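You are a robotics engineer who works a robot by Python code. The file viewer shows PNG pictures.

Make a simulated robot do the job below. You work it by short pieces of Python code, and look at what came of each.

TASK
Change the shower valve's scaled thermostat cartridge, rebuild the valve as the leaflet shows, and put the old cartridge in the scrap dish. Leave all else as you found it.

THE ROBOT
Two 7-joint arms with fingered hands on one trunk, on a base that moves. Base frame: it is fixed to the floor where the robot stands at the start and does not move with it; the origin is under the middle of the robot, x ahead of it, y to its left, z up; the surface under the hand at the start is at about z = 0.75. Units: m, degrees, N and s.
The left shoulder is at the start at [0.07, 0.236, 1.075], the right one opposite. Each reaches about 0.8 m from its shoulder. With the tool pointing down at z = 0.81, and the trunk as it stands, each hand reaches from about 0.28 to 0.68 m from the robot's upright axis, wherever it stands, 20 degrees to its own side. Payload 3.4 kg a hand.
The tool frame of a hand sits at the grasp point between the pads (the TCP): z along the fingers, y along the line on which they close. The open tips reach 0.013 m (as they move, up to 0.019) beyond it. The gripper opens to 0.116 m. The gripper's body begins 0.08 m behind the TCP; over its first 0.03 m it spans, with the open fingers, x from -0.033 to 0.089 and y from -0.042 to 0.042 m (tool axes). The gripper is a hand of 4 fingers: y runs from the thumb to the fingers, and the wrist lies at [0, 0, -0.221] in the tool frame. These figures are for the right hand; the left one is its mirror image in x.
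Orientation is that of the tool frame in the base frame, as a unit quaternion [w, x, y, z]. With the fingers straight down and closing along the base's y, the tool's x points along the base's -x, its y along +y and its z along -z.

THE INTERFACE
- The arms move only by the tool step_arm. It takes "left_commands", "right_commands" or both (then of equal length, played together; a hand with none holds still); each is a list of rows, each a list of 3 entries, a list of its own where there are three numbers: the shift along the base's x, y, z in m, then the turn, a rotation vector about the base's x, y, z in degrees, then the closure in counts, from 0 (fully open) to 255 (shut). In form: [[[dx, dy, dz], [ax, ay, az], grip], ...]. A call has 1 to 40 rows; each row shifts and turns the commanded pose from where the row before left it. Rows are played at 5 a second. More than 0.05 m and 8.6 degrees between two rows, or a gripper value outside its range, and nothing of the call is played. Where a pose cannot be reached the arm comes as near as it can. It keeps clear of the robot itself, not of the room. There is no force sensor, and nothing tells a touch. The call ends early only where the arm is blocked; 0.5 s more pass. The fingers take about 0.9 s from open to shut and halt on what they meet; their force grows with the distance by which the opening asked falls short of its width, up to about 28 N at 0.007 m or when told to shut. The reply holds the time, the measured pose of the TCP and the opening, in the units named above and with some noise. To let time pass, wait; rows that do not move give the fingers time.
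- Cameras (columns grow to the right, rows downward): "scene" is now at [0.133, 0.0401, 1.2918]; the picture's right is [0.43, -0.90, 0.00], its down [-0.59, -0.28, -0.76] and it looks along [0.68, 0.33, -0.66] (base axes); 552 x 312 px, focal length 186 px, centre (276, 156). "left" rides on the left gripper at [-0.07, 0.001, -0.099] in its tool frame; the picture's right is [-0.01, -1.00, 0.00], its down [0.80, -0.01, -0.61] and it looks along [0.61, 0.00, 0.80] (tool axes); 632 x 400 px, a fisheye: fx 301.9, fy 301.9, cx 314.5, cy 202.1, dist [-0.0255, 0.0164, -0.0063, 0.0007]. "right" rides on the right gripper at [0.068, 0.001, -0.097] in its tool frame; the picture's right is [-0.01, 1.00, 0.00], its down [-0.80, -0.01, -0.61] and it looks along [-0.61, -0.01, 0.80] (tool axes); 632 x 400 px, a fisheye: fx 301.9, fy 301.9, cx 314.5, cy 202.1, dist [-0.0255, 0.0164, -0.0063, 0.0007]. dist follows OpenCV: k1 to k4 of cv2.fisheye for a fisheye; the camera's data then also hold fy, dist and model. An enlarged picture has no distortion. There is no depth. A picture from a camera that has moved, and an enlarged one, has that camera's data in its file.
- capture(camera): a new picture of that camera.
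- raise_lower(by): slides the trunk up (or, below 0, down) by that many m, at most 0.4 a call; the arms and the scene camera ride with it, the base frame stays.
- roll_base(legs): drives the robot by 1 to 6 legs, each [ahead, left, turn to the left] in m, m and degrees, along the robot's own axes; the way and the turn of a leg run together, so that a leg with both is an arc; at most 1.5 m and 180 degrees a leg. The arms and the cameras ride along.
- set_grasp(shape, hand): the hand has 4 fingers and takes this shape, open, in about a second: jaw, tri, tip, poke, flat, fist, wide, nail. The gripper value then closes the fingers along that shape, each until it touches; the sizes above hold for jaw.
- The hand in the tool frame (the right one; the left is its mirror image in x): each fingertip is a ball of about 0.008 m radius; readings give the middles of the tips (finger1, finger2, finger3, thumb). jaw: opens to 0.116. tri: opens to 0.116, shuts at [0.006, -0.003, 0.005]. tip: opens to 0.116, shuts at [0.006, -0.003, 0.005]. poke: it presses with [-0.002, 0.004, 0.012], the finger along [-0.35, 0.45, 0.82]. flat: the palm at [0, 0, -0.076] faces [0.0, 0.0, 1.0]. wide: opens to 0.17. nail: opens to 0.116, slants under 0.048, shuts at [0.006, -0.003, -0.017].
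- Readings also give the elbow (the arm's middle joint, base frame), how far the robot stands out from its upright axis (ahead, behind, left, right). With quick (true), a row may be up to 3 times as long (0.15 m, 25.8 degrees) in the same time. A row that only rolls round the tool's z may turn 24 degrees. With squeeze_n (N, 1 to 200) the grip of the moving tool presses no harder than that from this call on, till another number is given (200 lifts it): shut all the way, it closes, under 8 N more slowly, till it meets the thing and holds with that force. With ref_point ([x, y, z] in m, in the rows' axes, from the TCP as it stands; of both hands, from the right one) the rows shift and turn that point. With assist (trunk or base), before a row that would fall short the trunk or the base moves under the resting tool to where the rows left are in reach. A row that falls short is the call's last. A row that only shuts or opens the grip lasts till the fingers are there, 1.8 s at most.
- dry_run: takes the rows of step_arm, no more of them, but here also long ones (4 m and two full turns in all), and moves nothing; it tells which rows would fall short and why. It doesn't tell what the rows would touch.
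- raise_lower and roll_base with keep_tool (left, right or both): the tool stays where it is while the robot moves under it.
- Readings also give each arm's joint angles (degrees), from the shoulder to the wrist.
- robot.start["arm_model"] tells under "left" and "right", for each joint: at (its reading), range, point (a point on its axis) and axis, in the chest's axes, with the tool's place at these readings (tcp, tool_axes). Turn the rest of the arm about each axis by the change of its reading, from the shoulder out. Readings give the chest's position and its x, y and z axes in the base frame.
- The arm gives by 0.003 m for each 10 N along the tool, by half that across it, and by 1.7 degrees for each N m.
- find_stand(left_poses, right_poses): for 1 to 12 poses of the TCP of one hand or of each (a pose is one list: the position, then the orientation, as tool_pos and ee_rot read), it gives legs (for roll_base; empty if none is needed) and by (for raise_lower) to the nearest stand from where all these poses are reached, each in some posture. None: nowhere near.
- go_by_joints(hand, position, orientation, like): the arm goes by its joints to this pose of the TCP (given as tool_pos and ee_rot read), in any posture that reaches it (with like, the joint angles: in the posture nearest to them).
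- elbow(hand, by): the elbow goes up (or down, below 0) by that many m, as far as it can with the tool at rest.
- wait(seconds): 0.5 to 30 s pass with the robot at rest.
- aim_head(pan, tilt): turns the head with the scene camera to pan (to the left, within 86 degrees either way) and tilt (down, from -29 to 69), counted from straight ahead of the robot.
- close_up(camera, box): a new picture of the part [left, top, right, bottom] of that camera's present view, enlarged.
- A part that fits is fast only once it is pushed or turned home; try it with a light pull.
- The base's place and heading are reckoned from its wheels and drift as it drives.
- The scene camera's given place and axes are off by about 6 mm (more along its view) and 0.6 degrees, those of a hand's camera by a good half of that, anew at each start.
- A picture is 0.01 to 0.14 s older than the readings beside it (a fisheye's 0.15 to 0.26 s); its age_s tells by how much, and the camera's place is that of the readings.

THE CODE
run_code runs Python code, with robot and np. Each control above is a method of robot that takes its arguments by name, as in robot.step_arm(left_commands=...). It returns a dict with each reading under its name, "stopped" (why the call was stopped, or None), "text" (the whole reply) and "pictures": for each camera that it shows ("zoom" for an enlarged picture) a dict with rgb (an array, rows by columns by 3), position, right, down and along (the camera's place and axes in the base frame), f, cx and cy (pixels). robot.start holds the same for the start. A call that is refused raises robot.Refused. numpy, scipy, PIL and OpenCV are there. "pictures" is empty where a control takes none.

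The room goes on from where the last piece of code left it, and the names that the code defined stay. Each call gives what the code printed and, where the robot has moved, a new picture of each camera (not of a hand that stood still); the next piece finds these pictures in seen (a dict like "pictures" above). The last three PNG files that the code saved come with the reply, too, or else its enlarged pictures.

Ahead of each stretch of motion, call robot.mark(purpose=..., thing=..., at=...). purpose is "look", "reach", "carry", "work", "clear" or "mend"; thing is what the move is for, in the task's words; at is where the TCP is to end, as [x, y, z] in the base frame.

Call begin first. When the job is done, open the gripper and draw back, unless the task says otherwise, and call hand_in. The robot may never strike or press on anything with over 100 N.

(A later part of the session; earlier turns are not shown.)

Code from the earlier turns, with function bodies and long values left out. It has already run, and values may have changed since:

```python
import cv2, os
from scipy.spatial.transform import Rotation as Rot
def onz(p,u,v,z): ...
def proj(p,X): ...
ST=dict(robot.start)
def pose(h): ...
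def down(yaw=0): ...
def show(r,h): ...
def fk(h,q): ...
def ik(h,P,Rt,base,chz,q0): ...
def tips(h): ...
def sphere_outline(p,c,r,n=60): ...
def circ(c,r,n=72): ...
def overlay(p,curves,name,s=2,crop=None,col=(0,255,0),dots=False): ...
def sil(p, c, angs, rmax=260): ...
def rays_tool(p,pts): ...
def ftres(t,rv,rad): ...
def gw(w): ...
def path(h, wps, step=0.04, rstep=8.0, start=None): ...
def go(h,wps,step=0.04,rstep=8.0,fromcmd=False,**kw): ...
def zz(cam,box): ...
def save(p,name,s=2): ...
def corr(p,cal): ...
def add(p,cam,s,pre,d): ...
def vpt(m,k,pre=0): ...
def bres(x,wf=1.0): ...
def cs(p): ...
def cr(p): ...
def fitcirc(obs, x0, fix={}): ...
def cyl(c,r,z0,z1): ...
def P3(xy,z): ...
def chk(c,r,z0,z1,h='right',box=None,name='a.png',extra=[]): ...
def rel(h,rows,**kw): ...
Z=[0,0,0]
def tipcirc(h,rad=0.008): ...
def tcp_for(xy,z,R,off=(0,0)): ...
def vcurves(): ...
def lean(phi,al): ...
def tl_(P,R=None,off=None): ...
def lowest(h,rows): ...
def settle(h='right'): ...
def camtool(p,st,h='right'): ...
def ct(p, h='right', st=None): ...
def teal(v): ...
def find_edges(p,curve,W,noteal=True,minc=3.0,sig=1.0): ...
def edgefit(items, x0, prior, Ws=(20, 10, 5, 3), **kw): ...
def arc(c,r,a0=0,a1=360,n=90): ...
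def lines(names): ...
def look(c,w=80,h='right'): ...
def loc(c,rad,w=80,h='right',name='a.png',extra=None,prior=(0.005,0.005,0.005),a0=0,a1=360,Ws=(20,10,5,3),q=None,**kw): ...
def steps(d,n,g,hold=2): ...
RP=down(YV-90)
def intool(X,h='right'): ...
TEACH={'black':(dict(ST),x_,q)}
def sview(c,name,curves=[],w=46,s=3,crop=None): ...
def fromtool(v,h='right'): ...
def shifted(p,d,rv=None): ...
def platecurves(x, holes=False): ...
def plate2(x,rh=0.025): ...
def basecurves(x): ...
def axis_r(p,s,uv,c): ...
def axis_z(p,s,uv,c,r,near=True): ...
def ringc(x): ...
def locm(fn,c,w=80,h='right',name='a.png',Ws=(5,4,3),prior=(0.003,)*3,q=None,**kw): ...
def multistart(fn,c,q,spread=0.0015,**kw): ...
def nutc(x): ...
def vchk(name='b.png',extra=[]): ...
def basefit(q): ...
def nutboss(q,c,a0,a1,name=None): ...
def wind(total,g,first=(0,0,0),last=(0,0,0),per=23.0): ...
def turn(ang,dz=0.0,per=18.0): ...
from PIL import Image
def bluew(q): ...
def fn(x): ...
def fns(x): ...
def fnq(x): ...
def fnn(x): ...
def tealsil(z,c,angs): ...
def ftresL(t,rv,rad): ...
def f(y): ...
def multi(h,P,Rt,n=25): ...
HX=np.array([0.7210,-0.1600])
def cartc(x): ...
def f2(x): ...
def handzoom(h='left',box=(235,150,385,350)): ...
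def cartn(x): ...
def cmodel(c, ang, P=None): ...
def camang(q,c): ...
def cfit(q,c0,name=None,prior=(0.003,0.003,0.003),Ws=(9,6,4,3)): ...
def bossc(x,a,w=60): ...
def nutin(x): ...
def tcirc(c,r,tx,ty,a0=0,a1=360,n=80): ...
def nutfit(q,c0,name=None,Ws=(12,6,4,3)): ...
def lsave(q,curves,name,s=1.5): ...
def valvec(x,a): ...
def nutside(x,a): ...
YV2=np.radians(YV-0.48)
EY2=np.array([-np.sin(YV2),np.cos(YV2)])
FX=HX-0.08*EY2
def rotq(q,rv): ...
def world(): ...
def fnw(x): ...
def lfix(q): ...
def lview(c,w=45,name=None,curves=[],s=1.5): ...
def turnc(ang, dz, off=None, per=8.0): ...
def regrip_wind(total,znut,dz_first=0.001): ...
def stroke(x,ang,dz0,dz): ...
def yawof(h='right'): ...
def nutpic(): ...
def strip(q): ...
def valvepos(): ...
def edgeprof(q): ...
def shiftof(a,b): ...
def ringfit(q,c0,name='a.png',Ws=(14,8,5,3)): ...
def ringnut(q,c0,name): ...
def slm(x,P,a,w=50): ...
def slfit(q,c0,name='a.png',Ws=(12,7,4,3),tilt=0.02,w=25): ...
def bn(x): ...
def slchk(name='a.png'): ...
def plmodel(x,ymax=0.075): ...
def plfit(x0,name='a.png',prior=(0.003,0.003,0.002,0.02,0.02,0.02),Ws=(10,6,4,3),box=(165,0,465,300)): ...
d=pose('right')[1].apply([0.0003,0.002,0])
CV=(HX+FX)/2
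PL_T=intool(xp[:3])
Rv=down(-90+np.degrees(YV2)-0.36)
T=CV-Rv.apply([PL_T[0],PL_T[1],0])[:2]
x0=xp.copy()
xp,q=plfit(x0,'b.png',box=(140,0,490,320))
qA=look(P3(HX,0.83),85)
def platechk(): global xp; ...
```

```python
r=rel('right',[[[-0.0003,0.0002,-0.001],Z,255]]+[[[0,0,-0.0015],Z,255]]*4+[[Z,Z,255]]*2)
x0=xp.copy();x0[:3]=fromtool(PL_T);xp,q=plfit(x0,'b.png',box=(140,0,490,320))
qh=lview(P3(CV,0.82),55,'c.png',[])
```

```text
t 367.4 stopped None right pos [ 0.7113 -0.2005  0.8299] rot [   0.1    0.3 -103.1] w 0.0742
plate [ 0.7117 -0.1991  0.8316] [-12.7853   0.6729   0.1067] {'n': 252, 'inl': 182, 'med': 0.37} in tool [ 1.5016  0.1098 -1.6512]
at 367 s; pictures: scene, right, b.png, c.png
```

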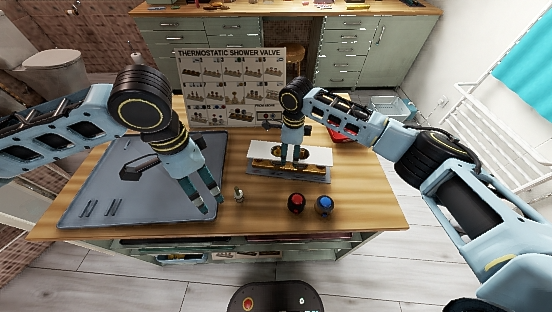

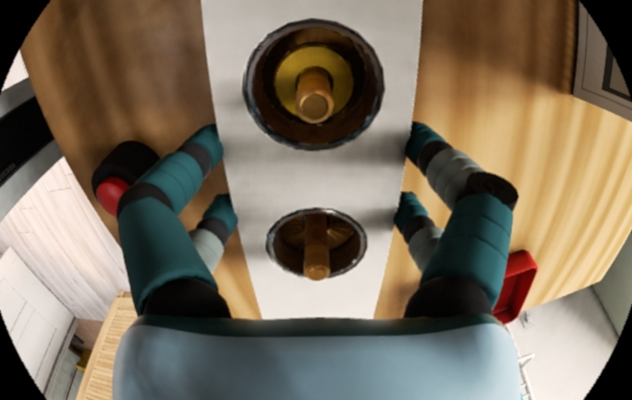

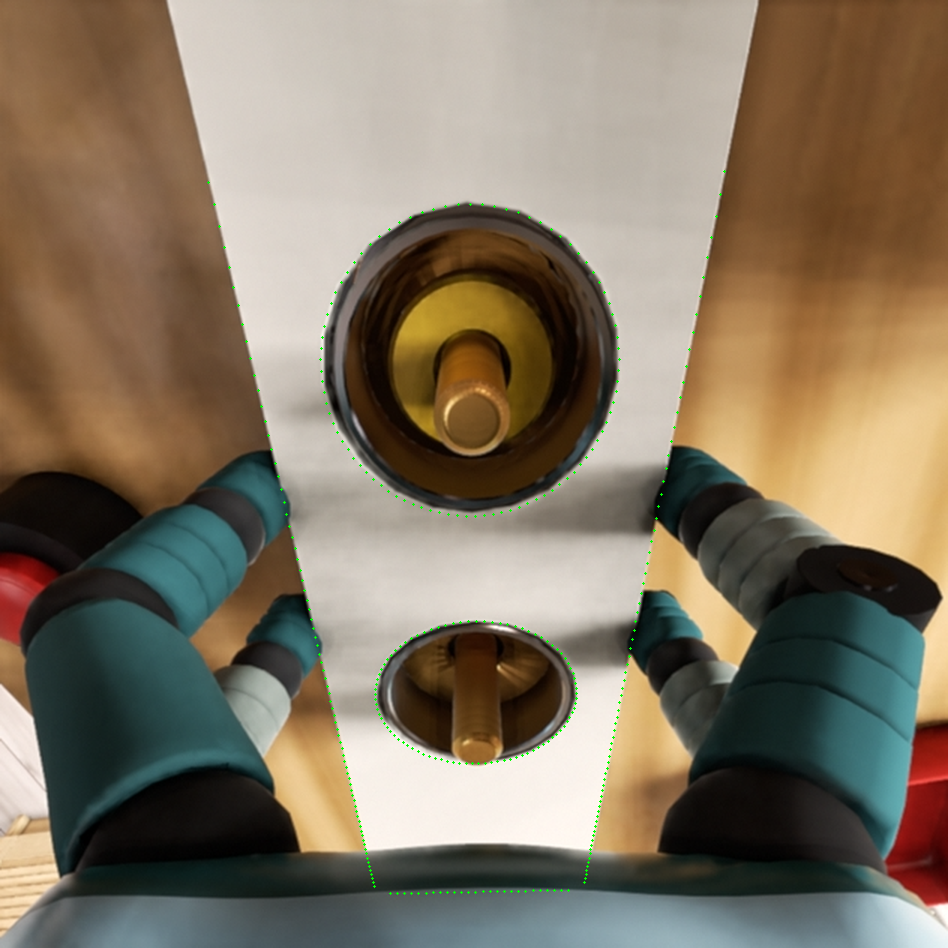

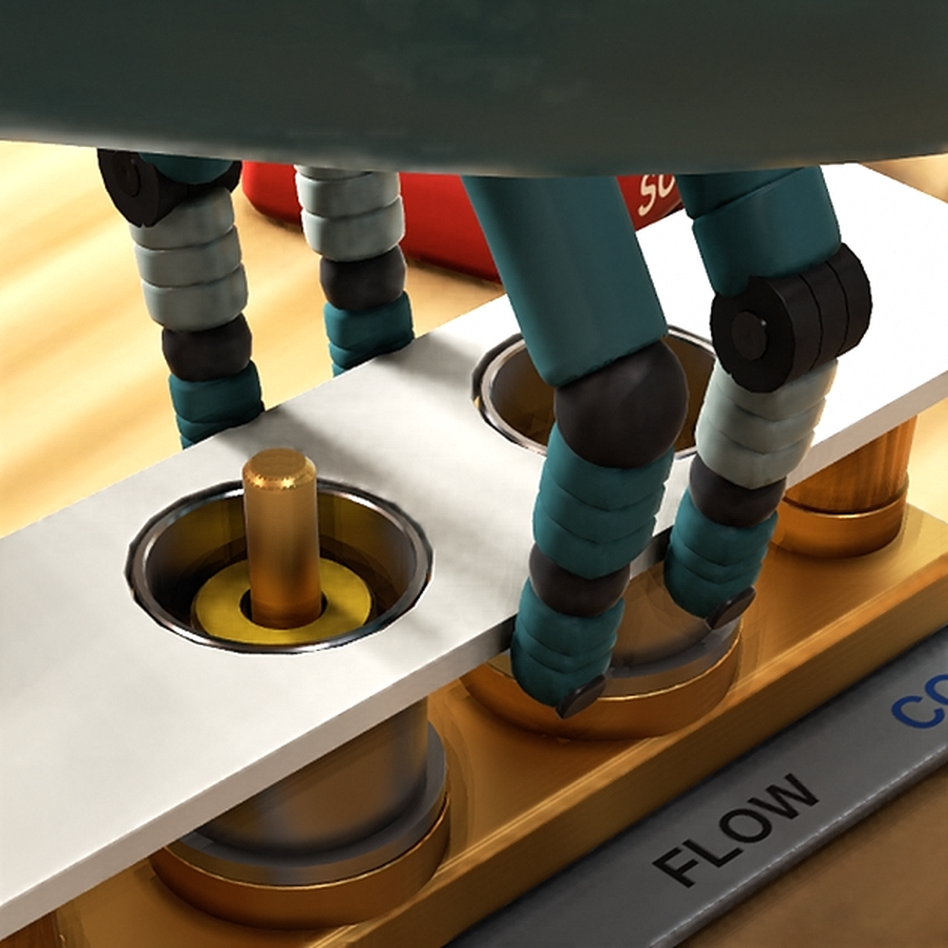

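```python
r=rel('right',[[[0.0003,0,-0.002],Z,255]]+[[[0,0,-0.0018],Z,255]]*3+[[Z,Z,255]]*2)
x0=xp.copy();x0[:3]=fromtool(PL_T);xp,q=plfit(x0,'b.png',box=(140,0,490,320));qh0=lview(P3(HX+0.03*EY2,0.815),50)
robot.mark(purpose='work',thing='cover plate (push home)',at=[*CV,0.820])
r=rel('right',[[[0,0,-0.0015],Z,255]]*3+[[Z,Z,255]]*2)
x0=xp.copy();x0[:3]=fromtool(PL_T);xp,q=plfit(x0,'b.png',box=(140,0,490,320));print(ST['right_fingertips'])
qh=lview(P3(HX+0.03*EY2,0.815),50);Image.fromarray(np.hstack([qh0['rgb'][::-1,::-1],qh['rgb'][::-1,::-1]])).resize((1896,948),Image.LANCZOS).save('c.png')
```

```text
t 369.0 stopped None right pos [ 0.7114 -0.202   0.8229] rot [   0.1    0.3 -103.1] w 0.0742
plate [ 0.7119 -0.2005  0.8247] [-12.7698   0.6894  -0.0095] {'n': 251, 'inl': 210, 'med': 0.26} in tool [ 1.6199  0.1429 -1.8324]
t 370.0 stopped None right pos [ 0.7131 -0.2008  0.8202] rot [   0.1    0.3 -103.1] w 0.0736
plate [ 0.7135 -0.1993  0.8227] [-12.7368   0.5429   0.1588] {'n': 233, 'inl': 201, 'med': 0.23} in tool [ 1.586   0.0729 -2.4518]
[[0.0189, 0.0427, 0.0052], [-0.0187, 0.0426, 0.0051], [-0.0188, -0.0429, 0.0058], [0.0173, -0.0444, 0.0049]]
at 370 s; pictures: scene, right, b.png, c.png
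```

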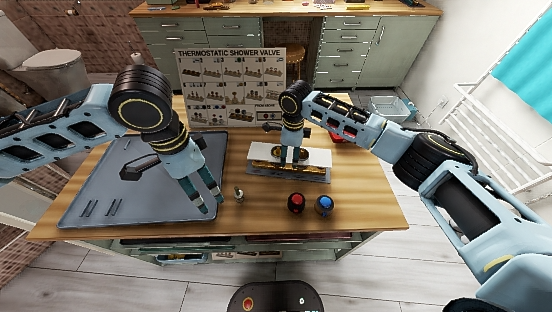

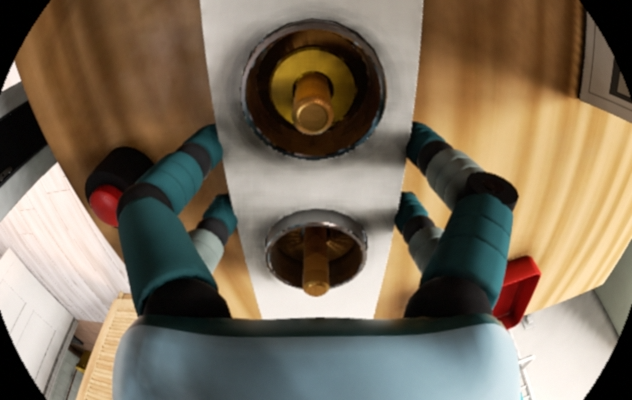

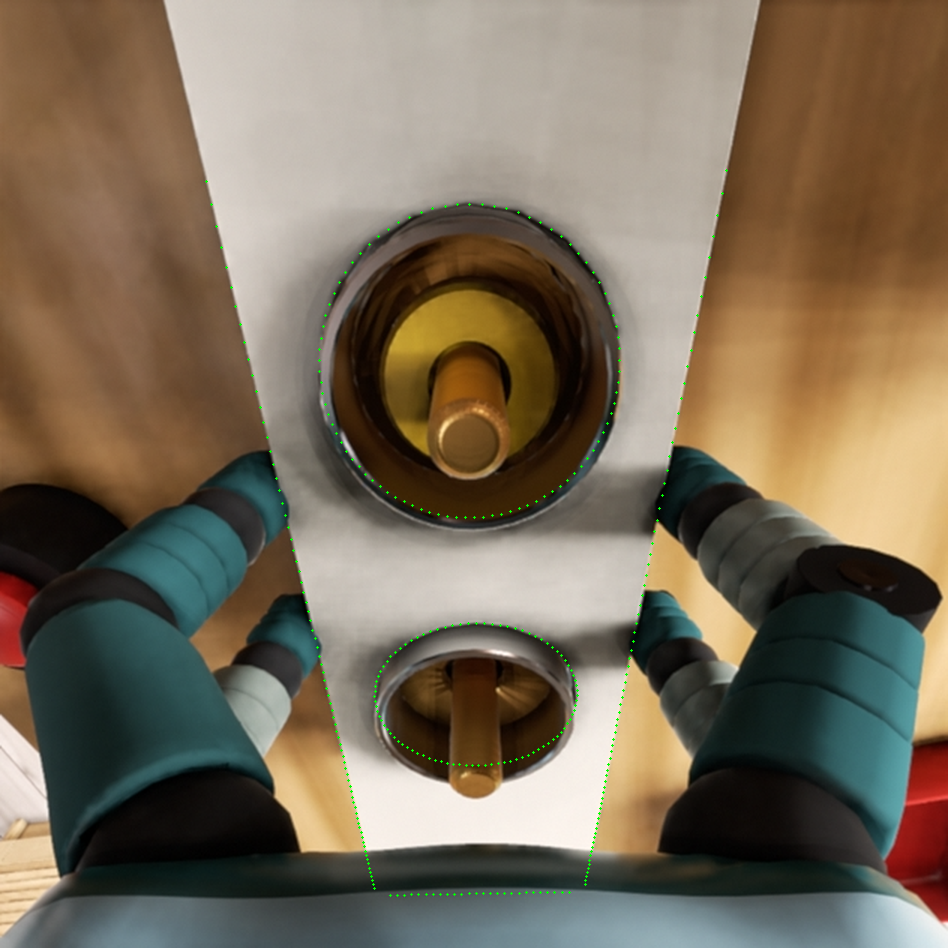

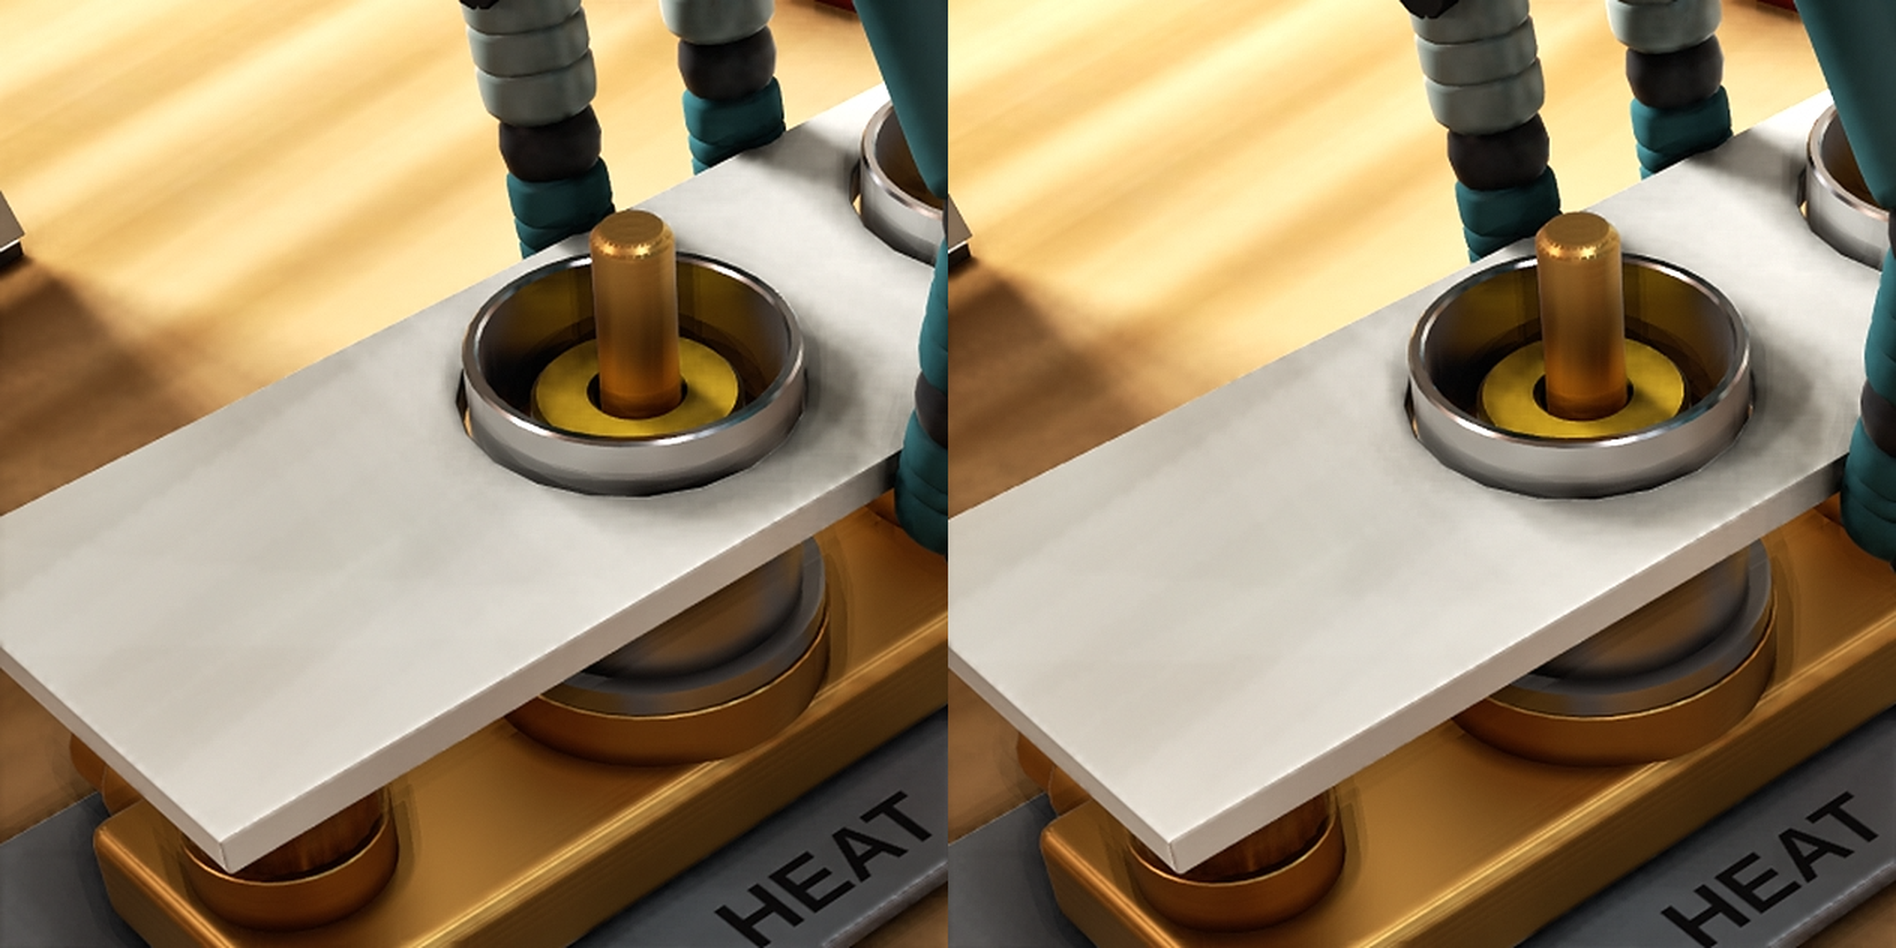

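```python
r=rel('right',[[[0,0,-0.0012],Z,255]]*2+[[Z,Z,255]]*1,squeeze_n=15)
print(ST['right_fingertips']);qh1=lview(P3(HX+0.03*EY2,0.815),50)
robot.mark(purpose='clear',thing='cover plate',at=[*CV,0.875])
r=rel('right',[[[0,0,0.0035],Z,255],[Z,Z,gw(0.094)],[[0,0,0.016],Z,gw(0.094)]])
qh2=lview(P3(HX+0.03*EY2,0.815),50);Image.fromarray(np.hstack([qh1['rgb'][::-1,::-1],qh2['rgb'][::-1,::-1]])).resize((1896,948),Image.LANCZOS).save('c.png')
qs=sview([0.552,-0.246,0.78],'b.png',w=36,s=2)
for k in ('black','chrome'):
    t=TEACH[k][0];print({kk:t[kk] for kk in t if kk.startswith('right') and kk[6:9] in('too','gri','fin','ee_')})
Image.fromarray(np.hstack([np.array(Image.fromarray(TEACH[k][2]['rgb']).resize((632,632))) for k in ('black','chrome')])).save('a.png')
```

```text
t 370.7 stopped None right pos [ 0.7125 -0.2     0.8213] rot [   0.1    0.1 -103.1] w 0.0718
[[0.0189, 0.0417, 0.0048], [-0.0187, 0.0426, 0.0051], [-0.0188, -0.0429, 0.0058], [0.0169, -0.0436, 0.0051]]
t 372.5 stopped None right pos [ 0.7106 -0.2011  0.836 ] rot [   0.1    0.3 -103.1] w 0.0945
{'right_tool_pos': [0.7184, -0.1607, 0.8475], 'right_ee_rot': [-0.001, 0.777, 0.629, 0.001], 'right_gripper_width': 0.0378, 'right_fingertips': [[0.0186, 0.0269, 0.0045], [-0.0189, 0.0275, 0.0039], [-0.0188, -0.0253, 0.0053], [0.0192, -0.025, 0.0041]]}
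{'right_tool_pos': [0.7028, -0.2386, 0.8474], 'right_ee_rot': [0.003, 0.78, 0.626, -0.002], 'right_gripper_width': 0.0395, 'right_fingertips': [[0.019, 0.0261, 0.0041], [-0.0193, 0.0261, 0.004], [-0.0189, -0.0268, 0.0044], [0.0188, -0.0269, 0.0034]]}
at 372 s; pictures: scene, right, c.png, b.png, a.png
```

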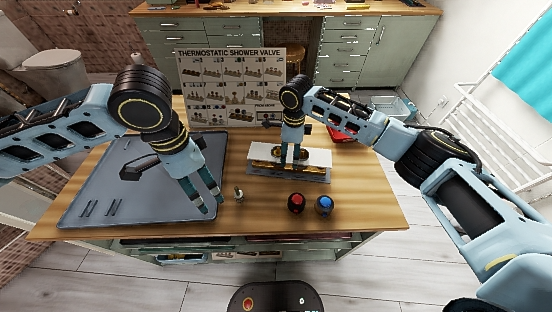

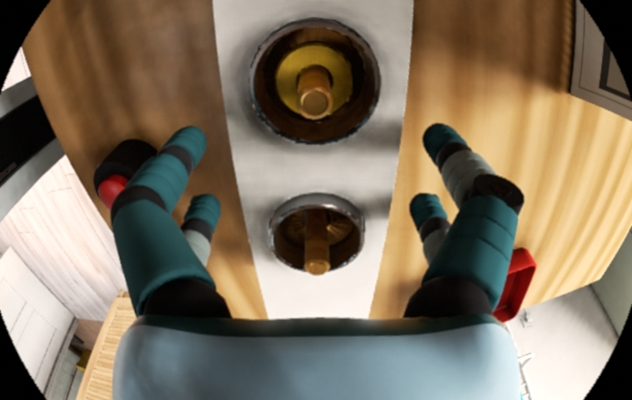

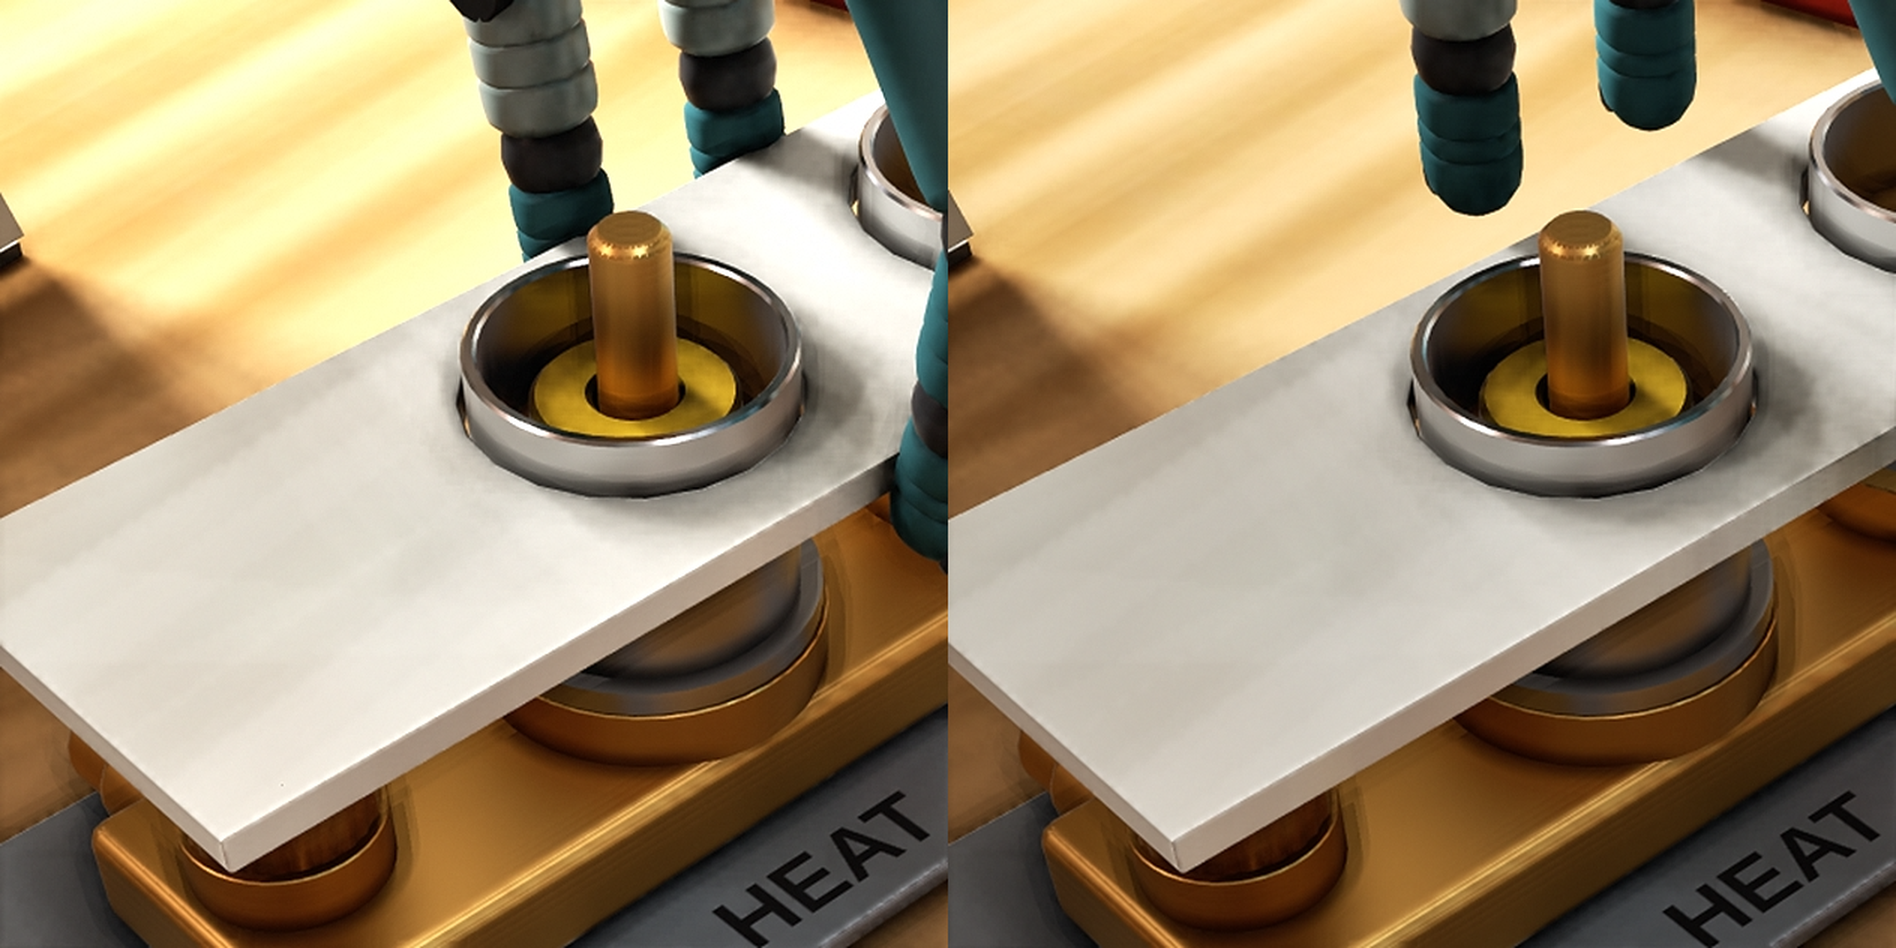

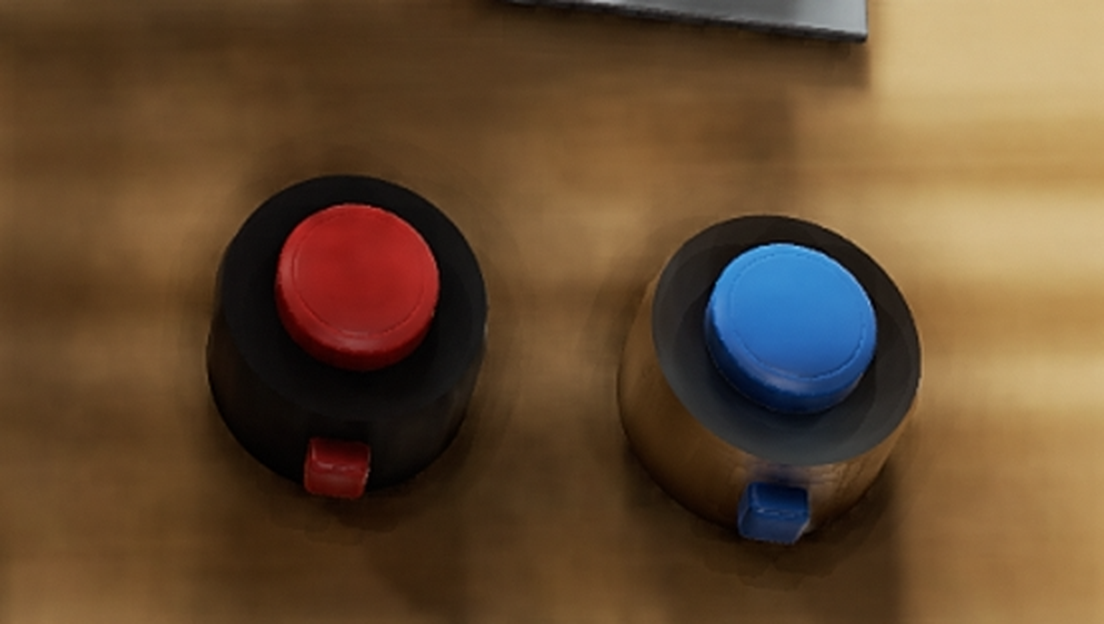

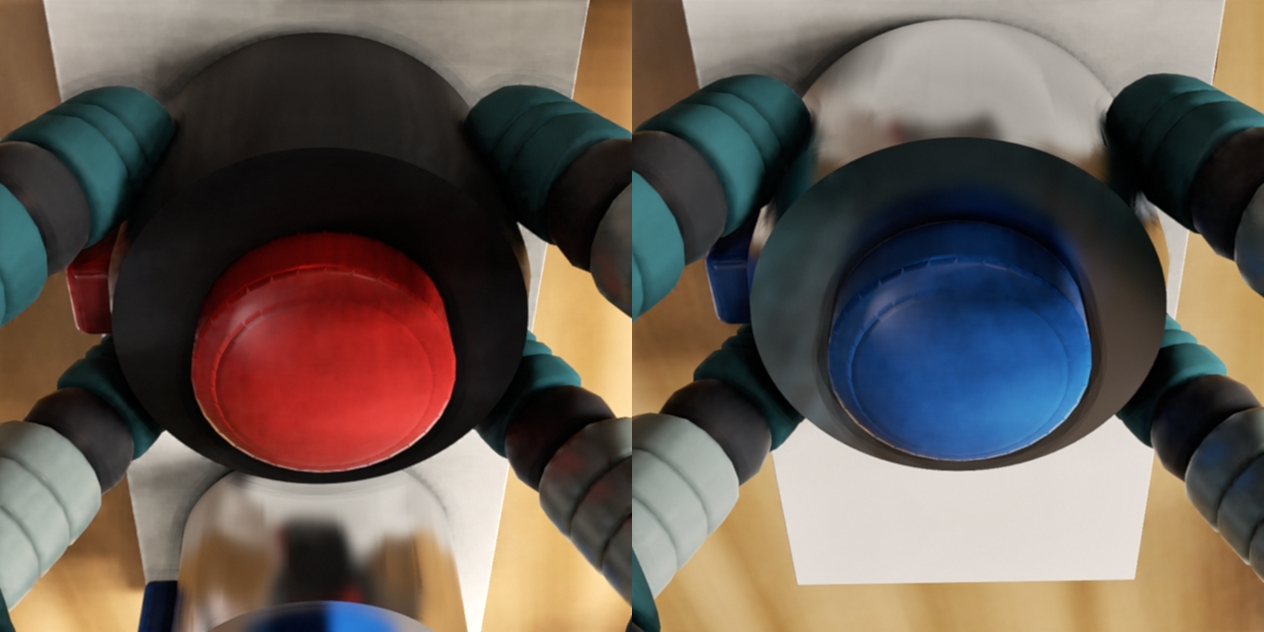

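```python
KB=np.array([0.5605,-0.2042]);KC=np.array([0.5441,-0.2881]);gK=gw(0.060)
robot.mark(purpose='reach',thing='black HEAT knob',at=[*KB,0.7725])
r=go('right',[([0.7106,-0.201,0.862],Rv,gw(0.094),1),([0.69,-0.2015,0.880],Rv,gw(0.088),1),([0.575,-0.204,0.86],RP,gK,4),(P3(KB,0.83),RP,gK,1),(P3(KB,0.812),RP,gK,1),(P3(KB,0.812),RP,gK,2)])
def knm(x,a):
    R=Rot.from_rotvec([x[3],x[4],0])
    return [tcirc(x[:3],0.0265,x[3],x[4],0,360,90),tcirc(x[:3]+R.apply([0,0,-0.033]),0.028,x[3],x[4],a-30,a+30,24),tcirc(x[:3]+R.apply([0,0,0.0005]),0.016,x[3],x[4],a-50,a+50,20)]
def knfit(q,c0,name='a.png',tilt=0.02,Ws=(8,5,3),spread=0.002):
    a=camang(q,c0);best=None
    for d in ([0,0,0],[0,0,1],[0,0,-1],[0,1,0],[0,-1,0],[1,0,0],[-1,0,0]):
        x,inf=edgefit([(q,lambda x:knm(x,a))],[*(np.array(c0)+np.array(d)*spread),0,0],[0.002]*3+[tilt]*2,Ws=Ws)
        if best is None or inf['inl']>best[1]['inl']: best=(x,inf)
    x,inf=best
    if name: overlay(q,knm(x,a),name,1.5,dots=True)
    print('knob',x[:3],'in tool',intool(x[:3])*1000,'tilt',np.degrees(x[3:]),inf);return x
q=look(P3(KB,0.78),85);xk=knfit(q,P3(KB,0.785),tilt=0.003);qK=q
```

```text
t 374.6 stopped None right pos [ 0.5627 -0.2051  0.8094] rot [  -0.4   -0.3 -102.4] w 0.0593
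   err mm [ 2.2 -0.9 -2.6] rows 10 chest [0.1872, -0.1123, 1.1281]
knob [ 0.5605 -0.2036  0.7824] in tool [ 1.1971 -2.4848 26.9705] tilt [0.3709 0.1764] {'n': 123, 'inl': 119, 'med': 0.14}
at 375 s; pictures: scene, right, a.png
```

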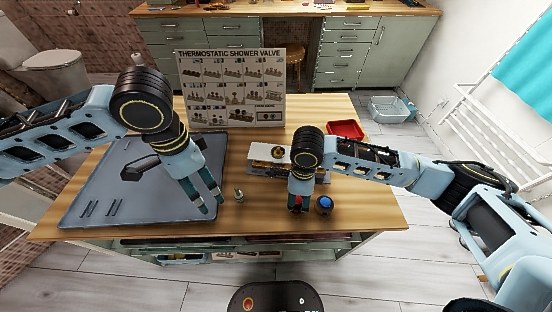

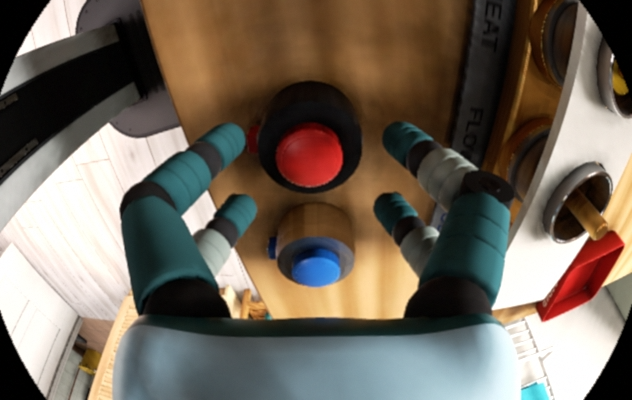

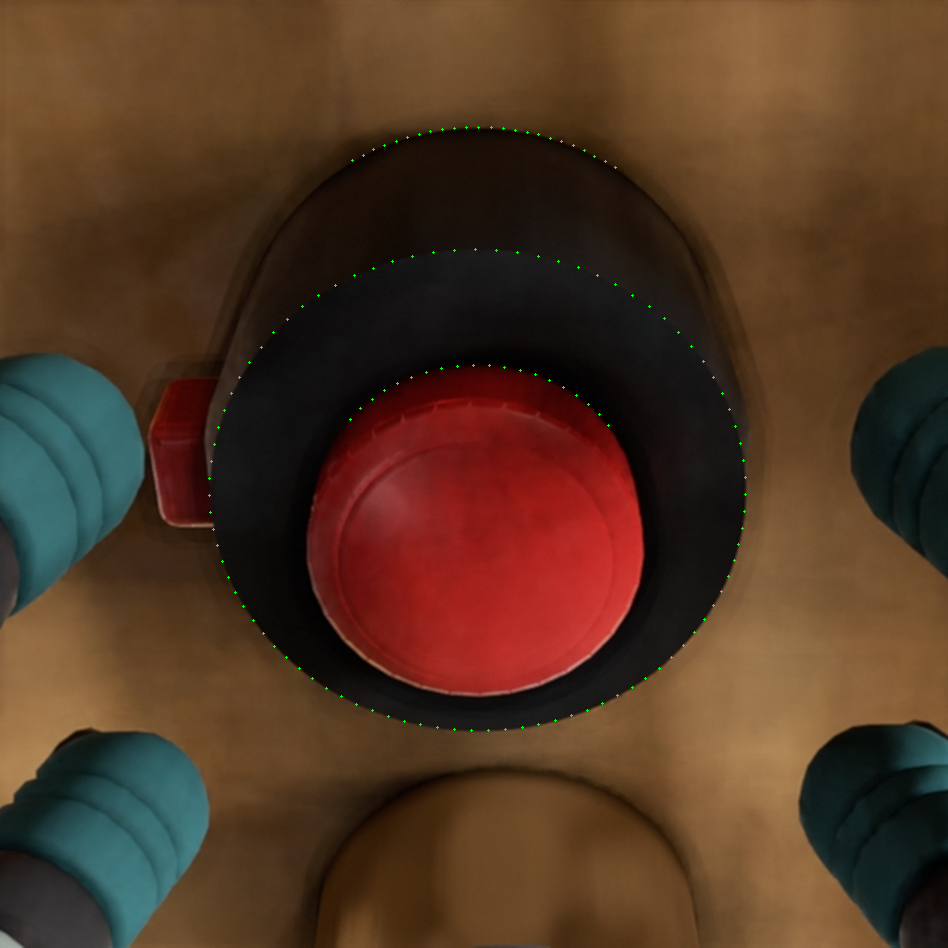

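```python
tgt=np.array([xk[0],xk[1],0.7715])
r=go('right',[(tgt+[0,0,0.02],RP,gK,1),(tgt+[0,0,0.005],RP,gK,1),(tgt,RP,gK,1),(tgt,RP,gw(0.05),1),(tgt,RP,255,1),(tgt,RP,255,1)],squeeze_n=10)
print(ST['right_fingertips'])
q=look(fromtool([0,0,-0.005]),85);xk=knfit(q,fromtool([0,0,-0.012]),'b.png');KN_T=intool(xk[:3])
def tabang(q,c,col,name=None):
    # direction of the tab: its silhouette pixels left of the knob, put on its top's height
    im=q['rgb'].astype(float);m=(im[...,0]>im[...,1]*2.2)&(im[...,0]>im[...,2]*1.8)&(im[...,0]>25) if col=='r' else (im[...,2]>im[...,0]*2.0)&(im[...,2]>im[...,1]*1.5)&(im[...,2]>18)
    u0=proj(q,arc(c,0.0275))[:,0].min();m[:,int(u0)-1:]=False
    n,lab,st,_=cv2.connectedComponentsWithStats(m.astype(np.uint8));k=1+np.argmax(st[1:,4]);ys,xs=np.nonzero(lab==k)
    sel=ys>=ys.max()-1;u,v=xs[sel].mean(),ys.max()
    P=onz(q,u,v,c[2]-0.010)-c;return round(float(np.degrees(np.arctan2(P[1],P[0]))%360),1),round(float(np.linalg.norm(P[:2])),4)
print('now',tabang(q,xk[:3],'r'))
qt=TEACH['black'][2];xt=knfit(qt,TEACH['black'][1],'a.png');print('then',tabang(qt,xt[:3],'r'))
```

```text
t 377.0 stopped None right pos [ 0.5597 -0.2017  0.7721] rot [   0.     0.3 -101.9] w 0.0392
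   err mm [-0.8  1.9  0.6] rows 6 chest [0.1871, -0.1123, 1.1252]
[[0.0192, 0.0268, 0.0039], [-0.0182, 0.0281, 0.0054], [-0.019, -0.0277, 0.005], [0.0191, -0.0268, 0.0033]]
knob [ 0.5598 -0.2028  0.7826] in tool [ -1.0504   0.287  -10.5268] tilt [0.9101 0.3095] {'n': 105, 'inl': 99, 'med': 0.22}
now (177.8, 0.033)
knob [ 0.7194 -0.1603  0.8604] in tool [ 73.7684 147.4604 -88.5469] tilt [0.4031 0.3843] {'n': 116, 'inl': 105, 'med': 0.17}
then (179.1, 0.0324)
at 377 s; pictures: scene, right, b.png, a.png
```

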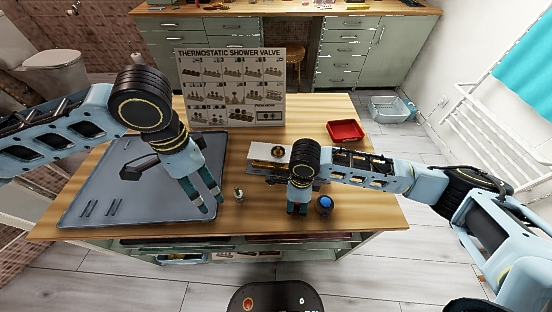

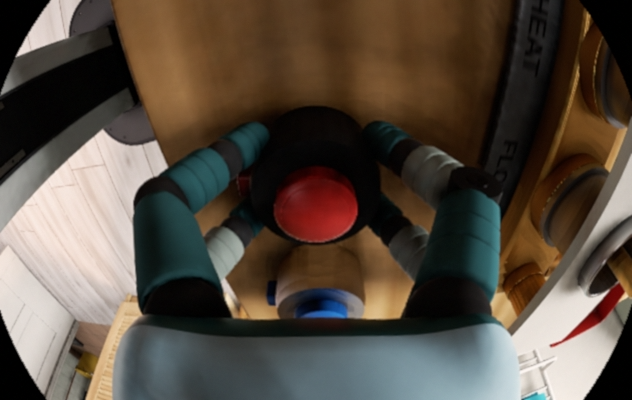

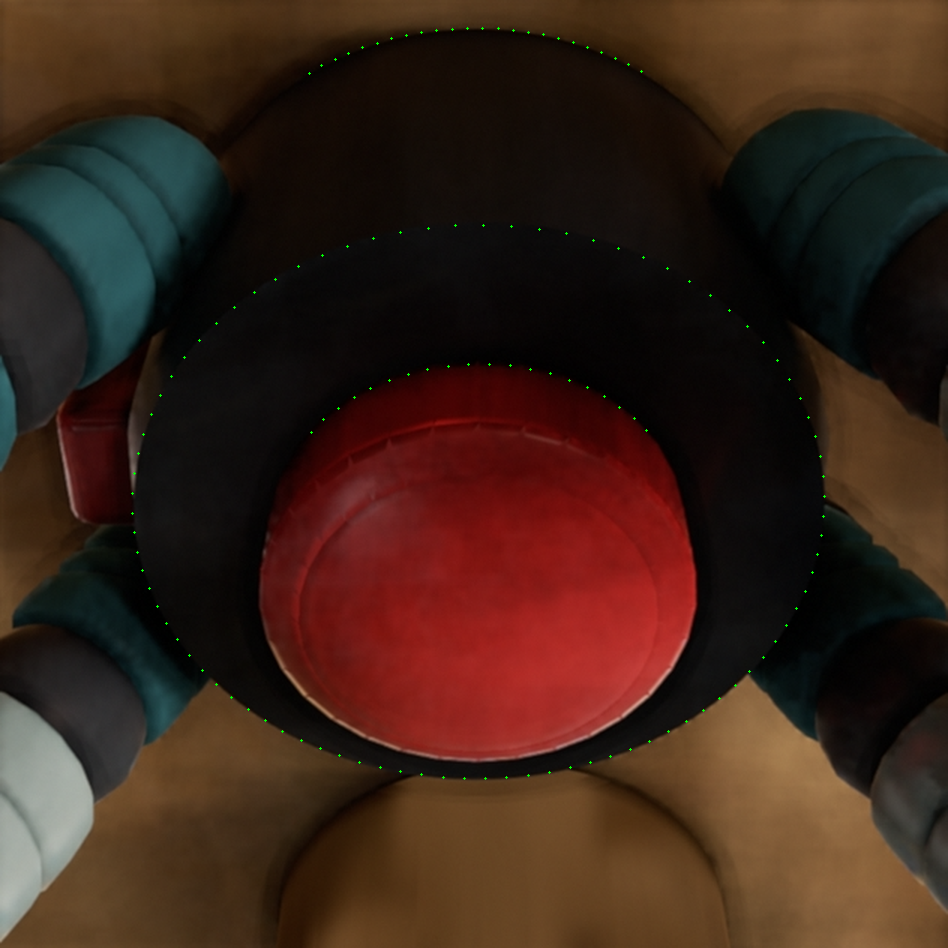

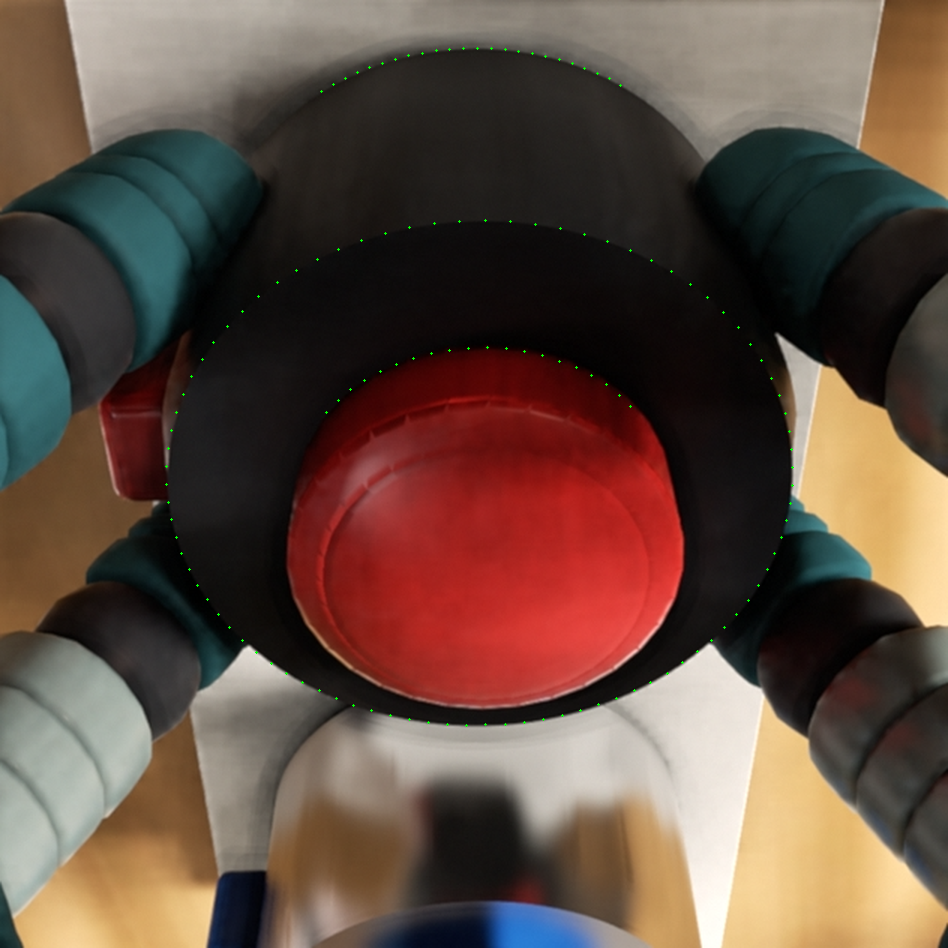

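```python
Rk=down(-101.2);T=HX-Rk.apply([KN_T[0],KN_T[1],0])[:2]
robot.mark(purpose='carry',thing='black HEAT knob',at=[*T,0.846])
p=pose('right')[0]
r=go('right',[([p[0],p[1],0.785],RP,255,1),([0.565,-0.201,0.825],RP,255,1),([0.585,-0.196,0.865],RP,255,1),([0.62,-0.187,0.888],Rk,255,1),(P3(T-[0.015,0.004],0.892),Rk,255,3),(P3(T,0.886),Rk,255,1),(P3(T,0.876),Rk,255,2),(P3(T,0.876),Rk,255,2)])
def knchk(AX,name='a.png',w=30,aw=50):
    q=look(fromtool([0,0,0.008]),95);xk=knfit(q,fromtool(KN_T),name)
    bot=xk[:3]+Rot.from_rotvec([xk[3],xk[4],0]).apply([0,0,-0.034])
    qb=look(P3(AX+0.012*EY2,0.83),60);a=camang(qb,P3(AX,0.83))
    fn=lambda y:[arc(y,0.0249,a-aw,a+aw,40),arc(y,0.0226,a-aw+10,a+aw-10,30),arc(y-[0,0,0.0085],0.0259,a-aw,a+aw,40)]
    xa,inf=edgefit([(qb,fn)],[AX[0],AX[1],0.8305],[0.002,0.002,0.0004],Ws=(8,5,3));overlay(qb,fn(xa),'b.png',1.5,dots=True)
    print('sleeve',xa,inf,'knob bottom - sleeve',(bot-xa)*1000);return xk,xa
xk,xa=knchk(HX)
qh=lview(P3(HX,0.845),40,'c.png',[np.linspace(P3(HX,0.83),P3(HX,0.90),30)])
```

```text
t 379.5 stopped None right pos [ 0.7211 -0.159   0.8765] rot [  -0.3   -0.1 -101.4] w 0.0387
   err mm [ 0.2 -0.1  0.5] rows 12 chest [0.1878, -0.1116, 1.1279]
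knob [ 0.7211 -0.1598  0.8871] in tool [ -0.8484   0.1364 -10.6337] tilt [0.643  0.0563] {'n': 105, 'inl': 93, 'med': 0.34}
sleeve [ 0.7216 -0.16    0.8304] {'n': 85, 'inl': 68, 'med': 0.42} knob bottom - sleeve [-0.5546  0.6143 22.7446]
at 380 s; pictures: scene, right, a.png, b.png, c.png
```

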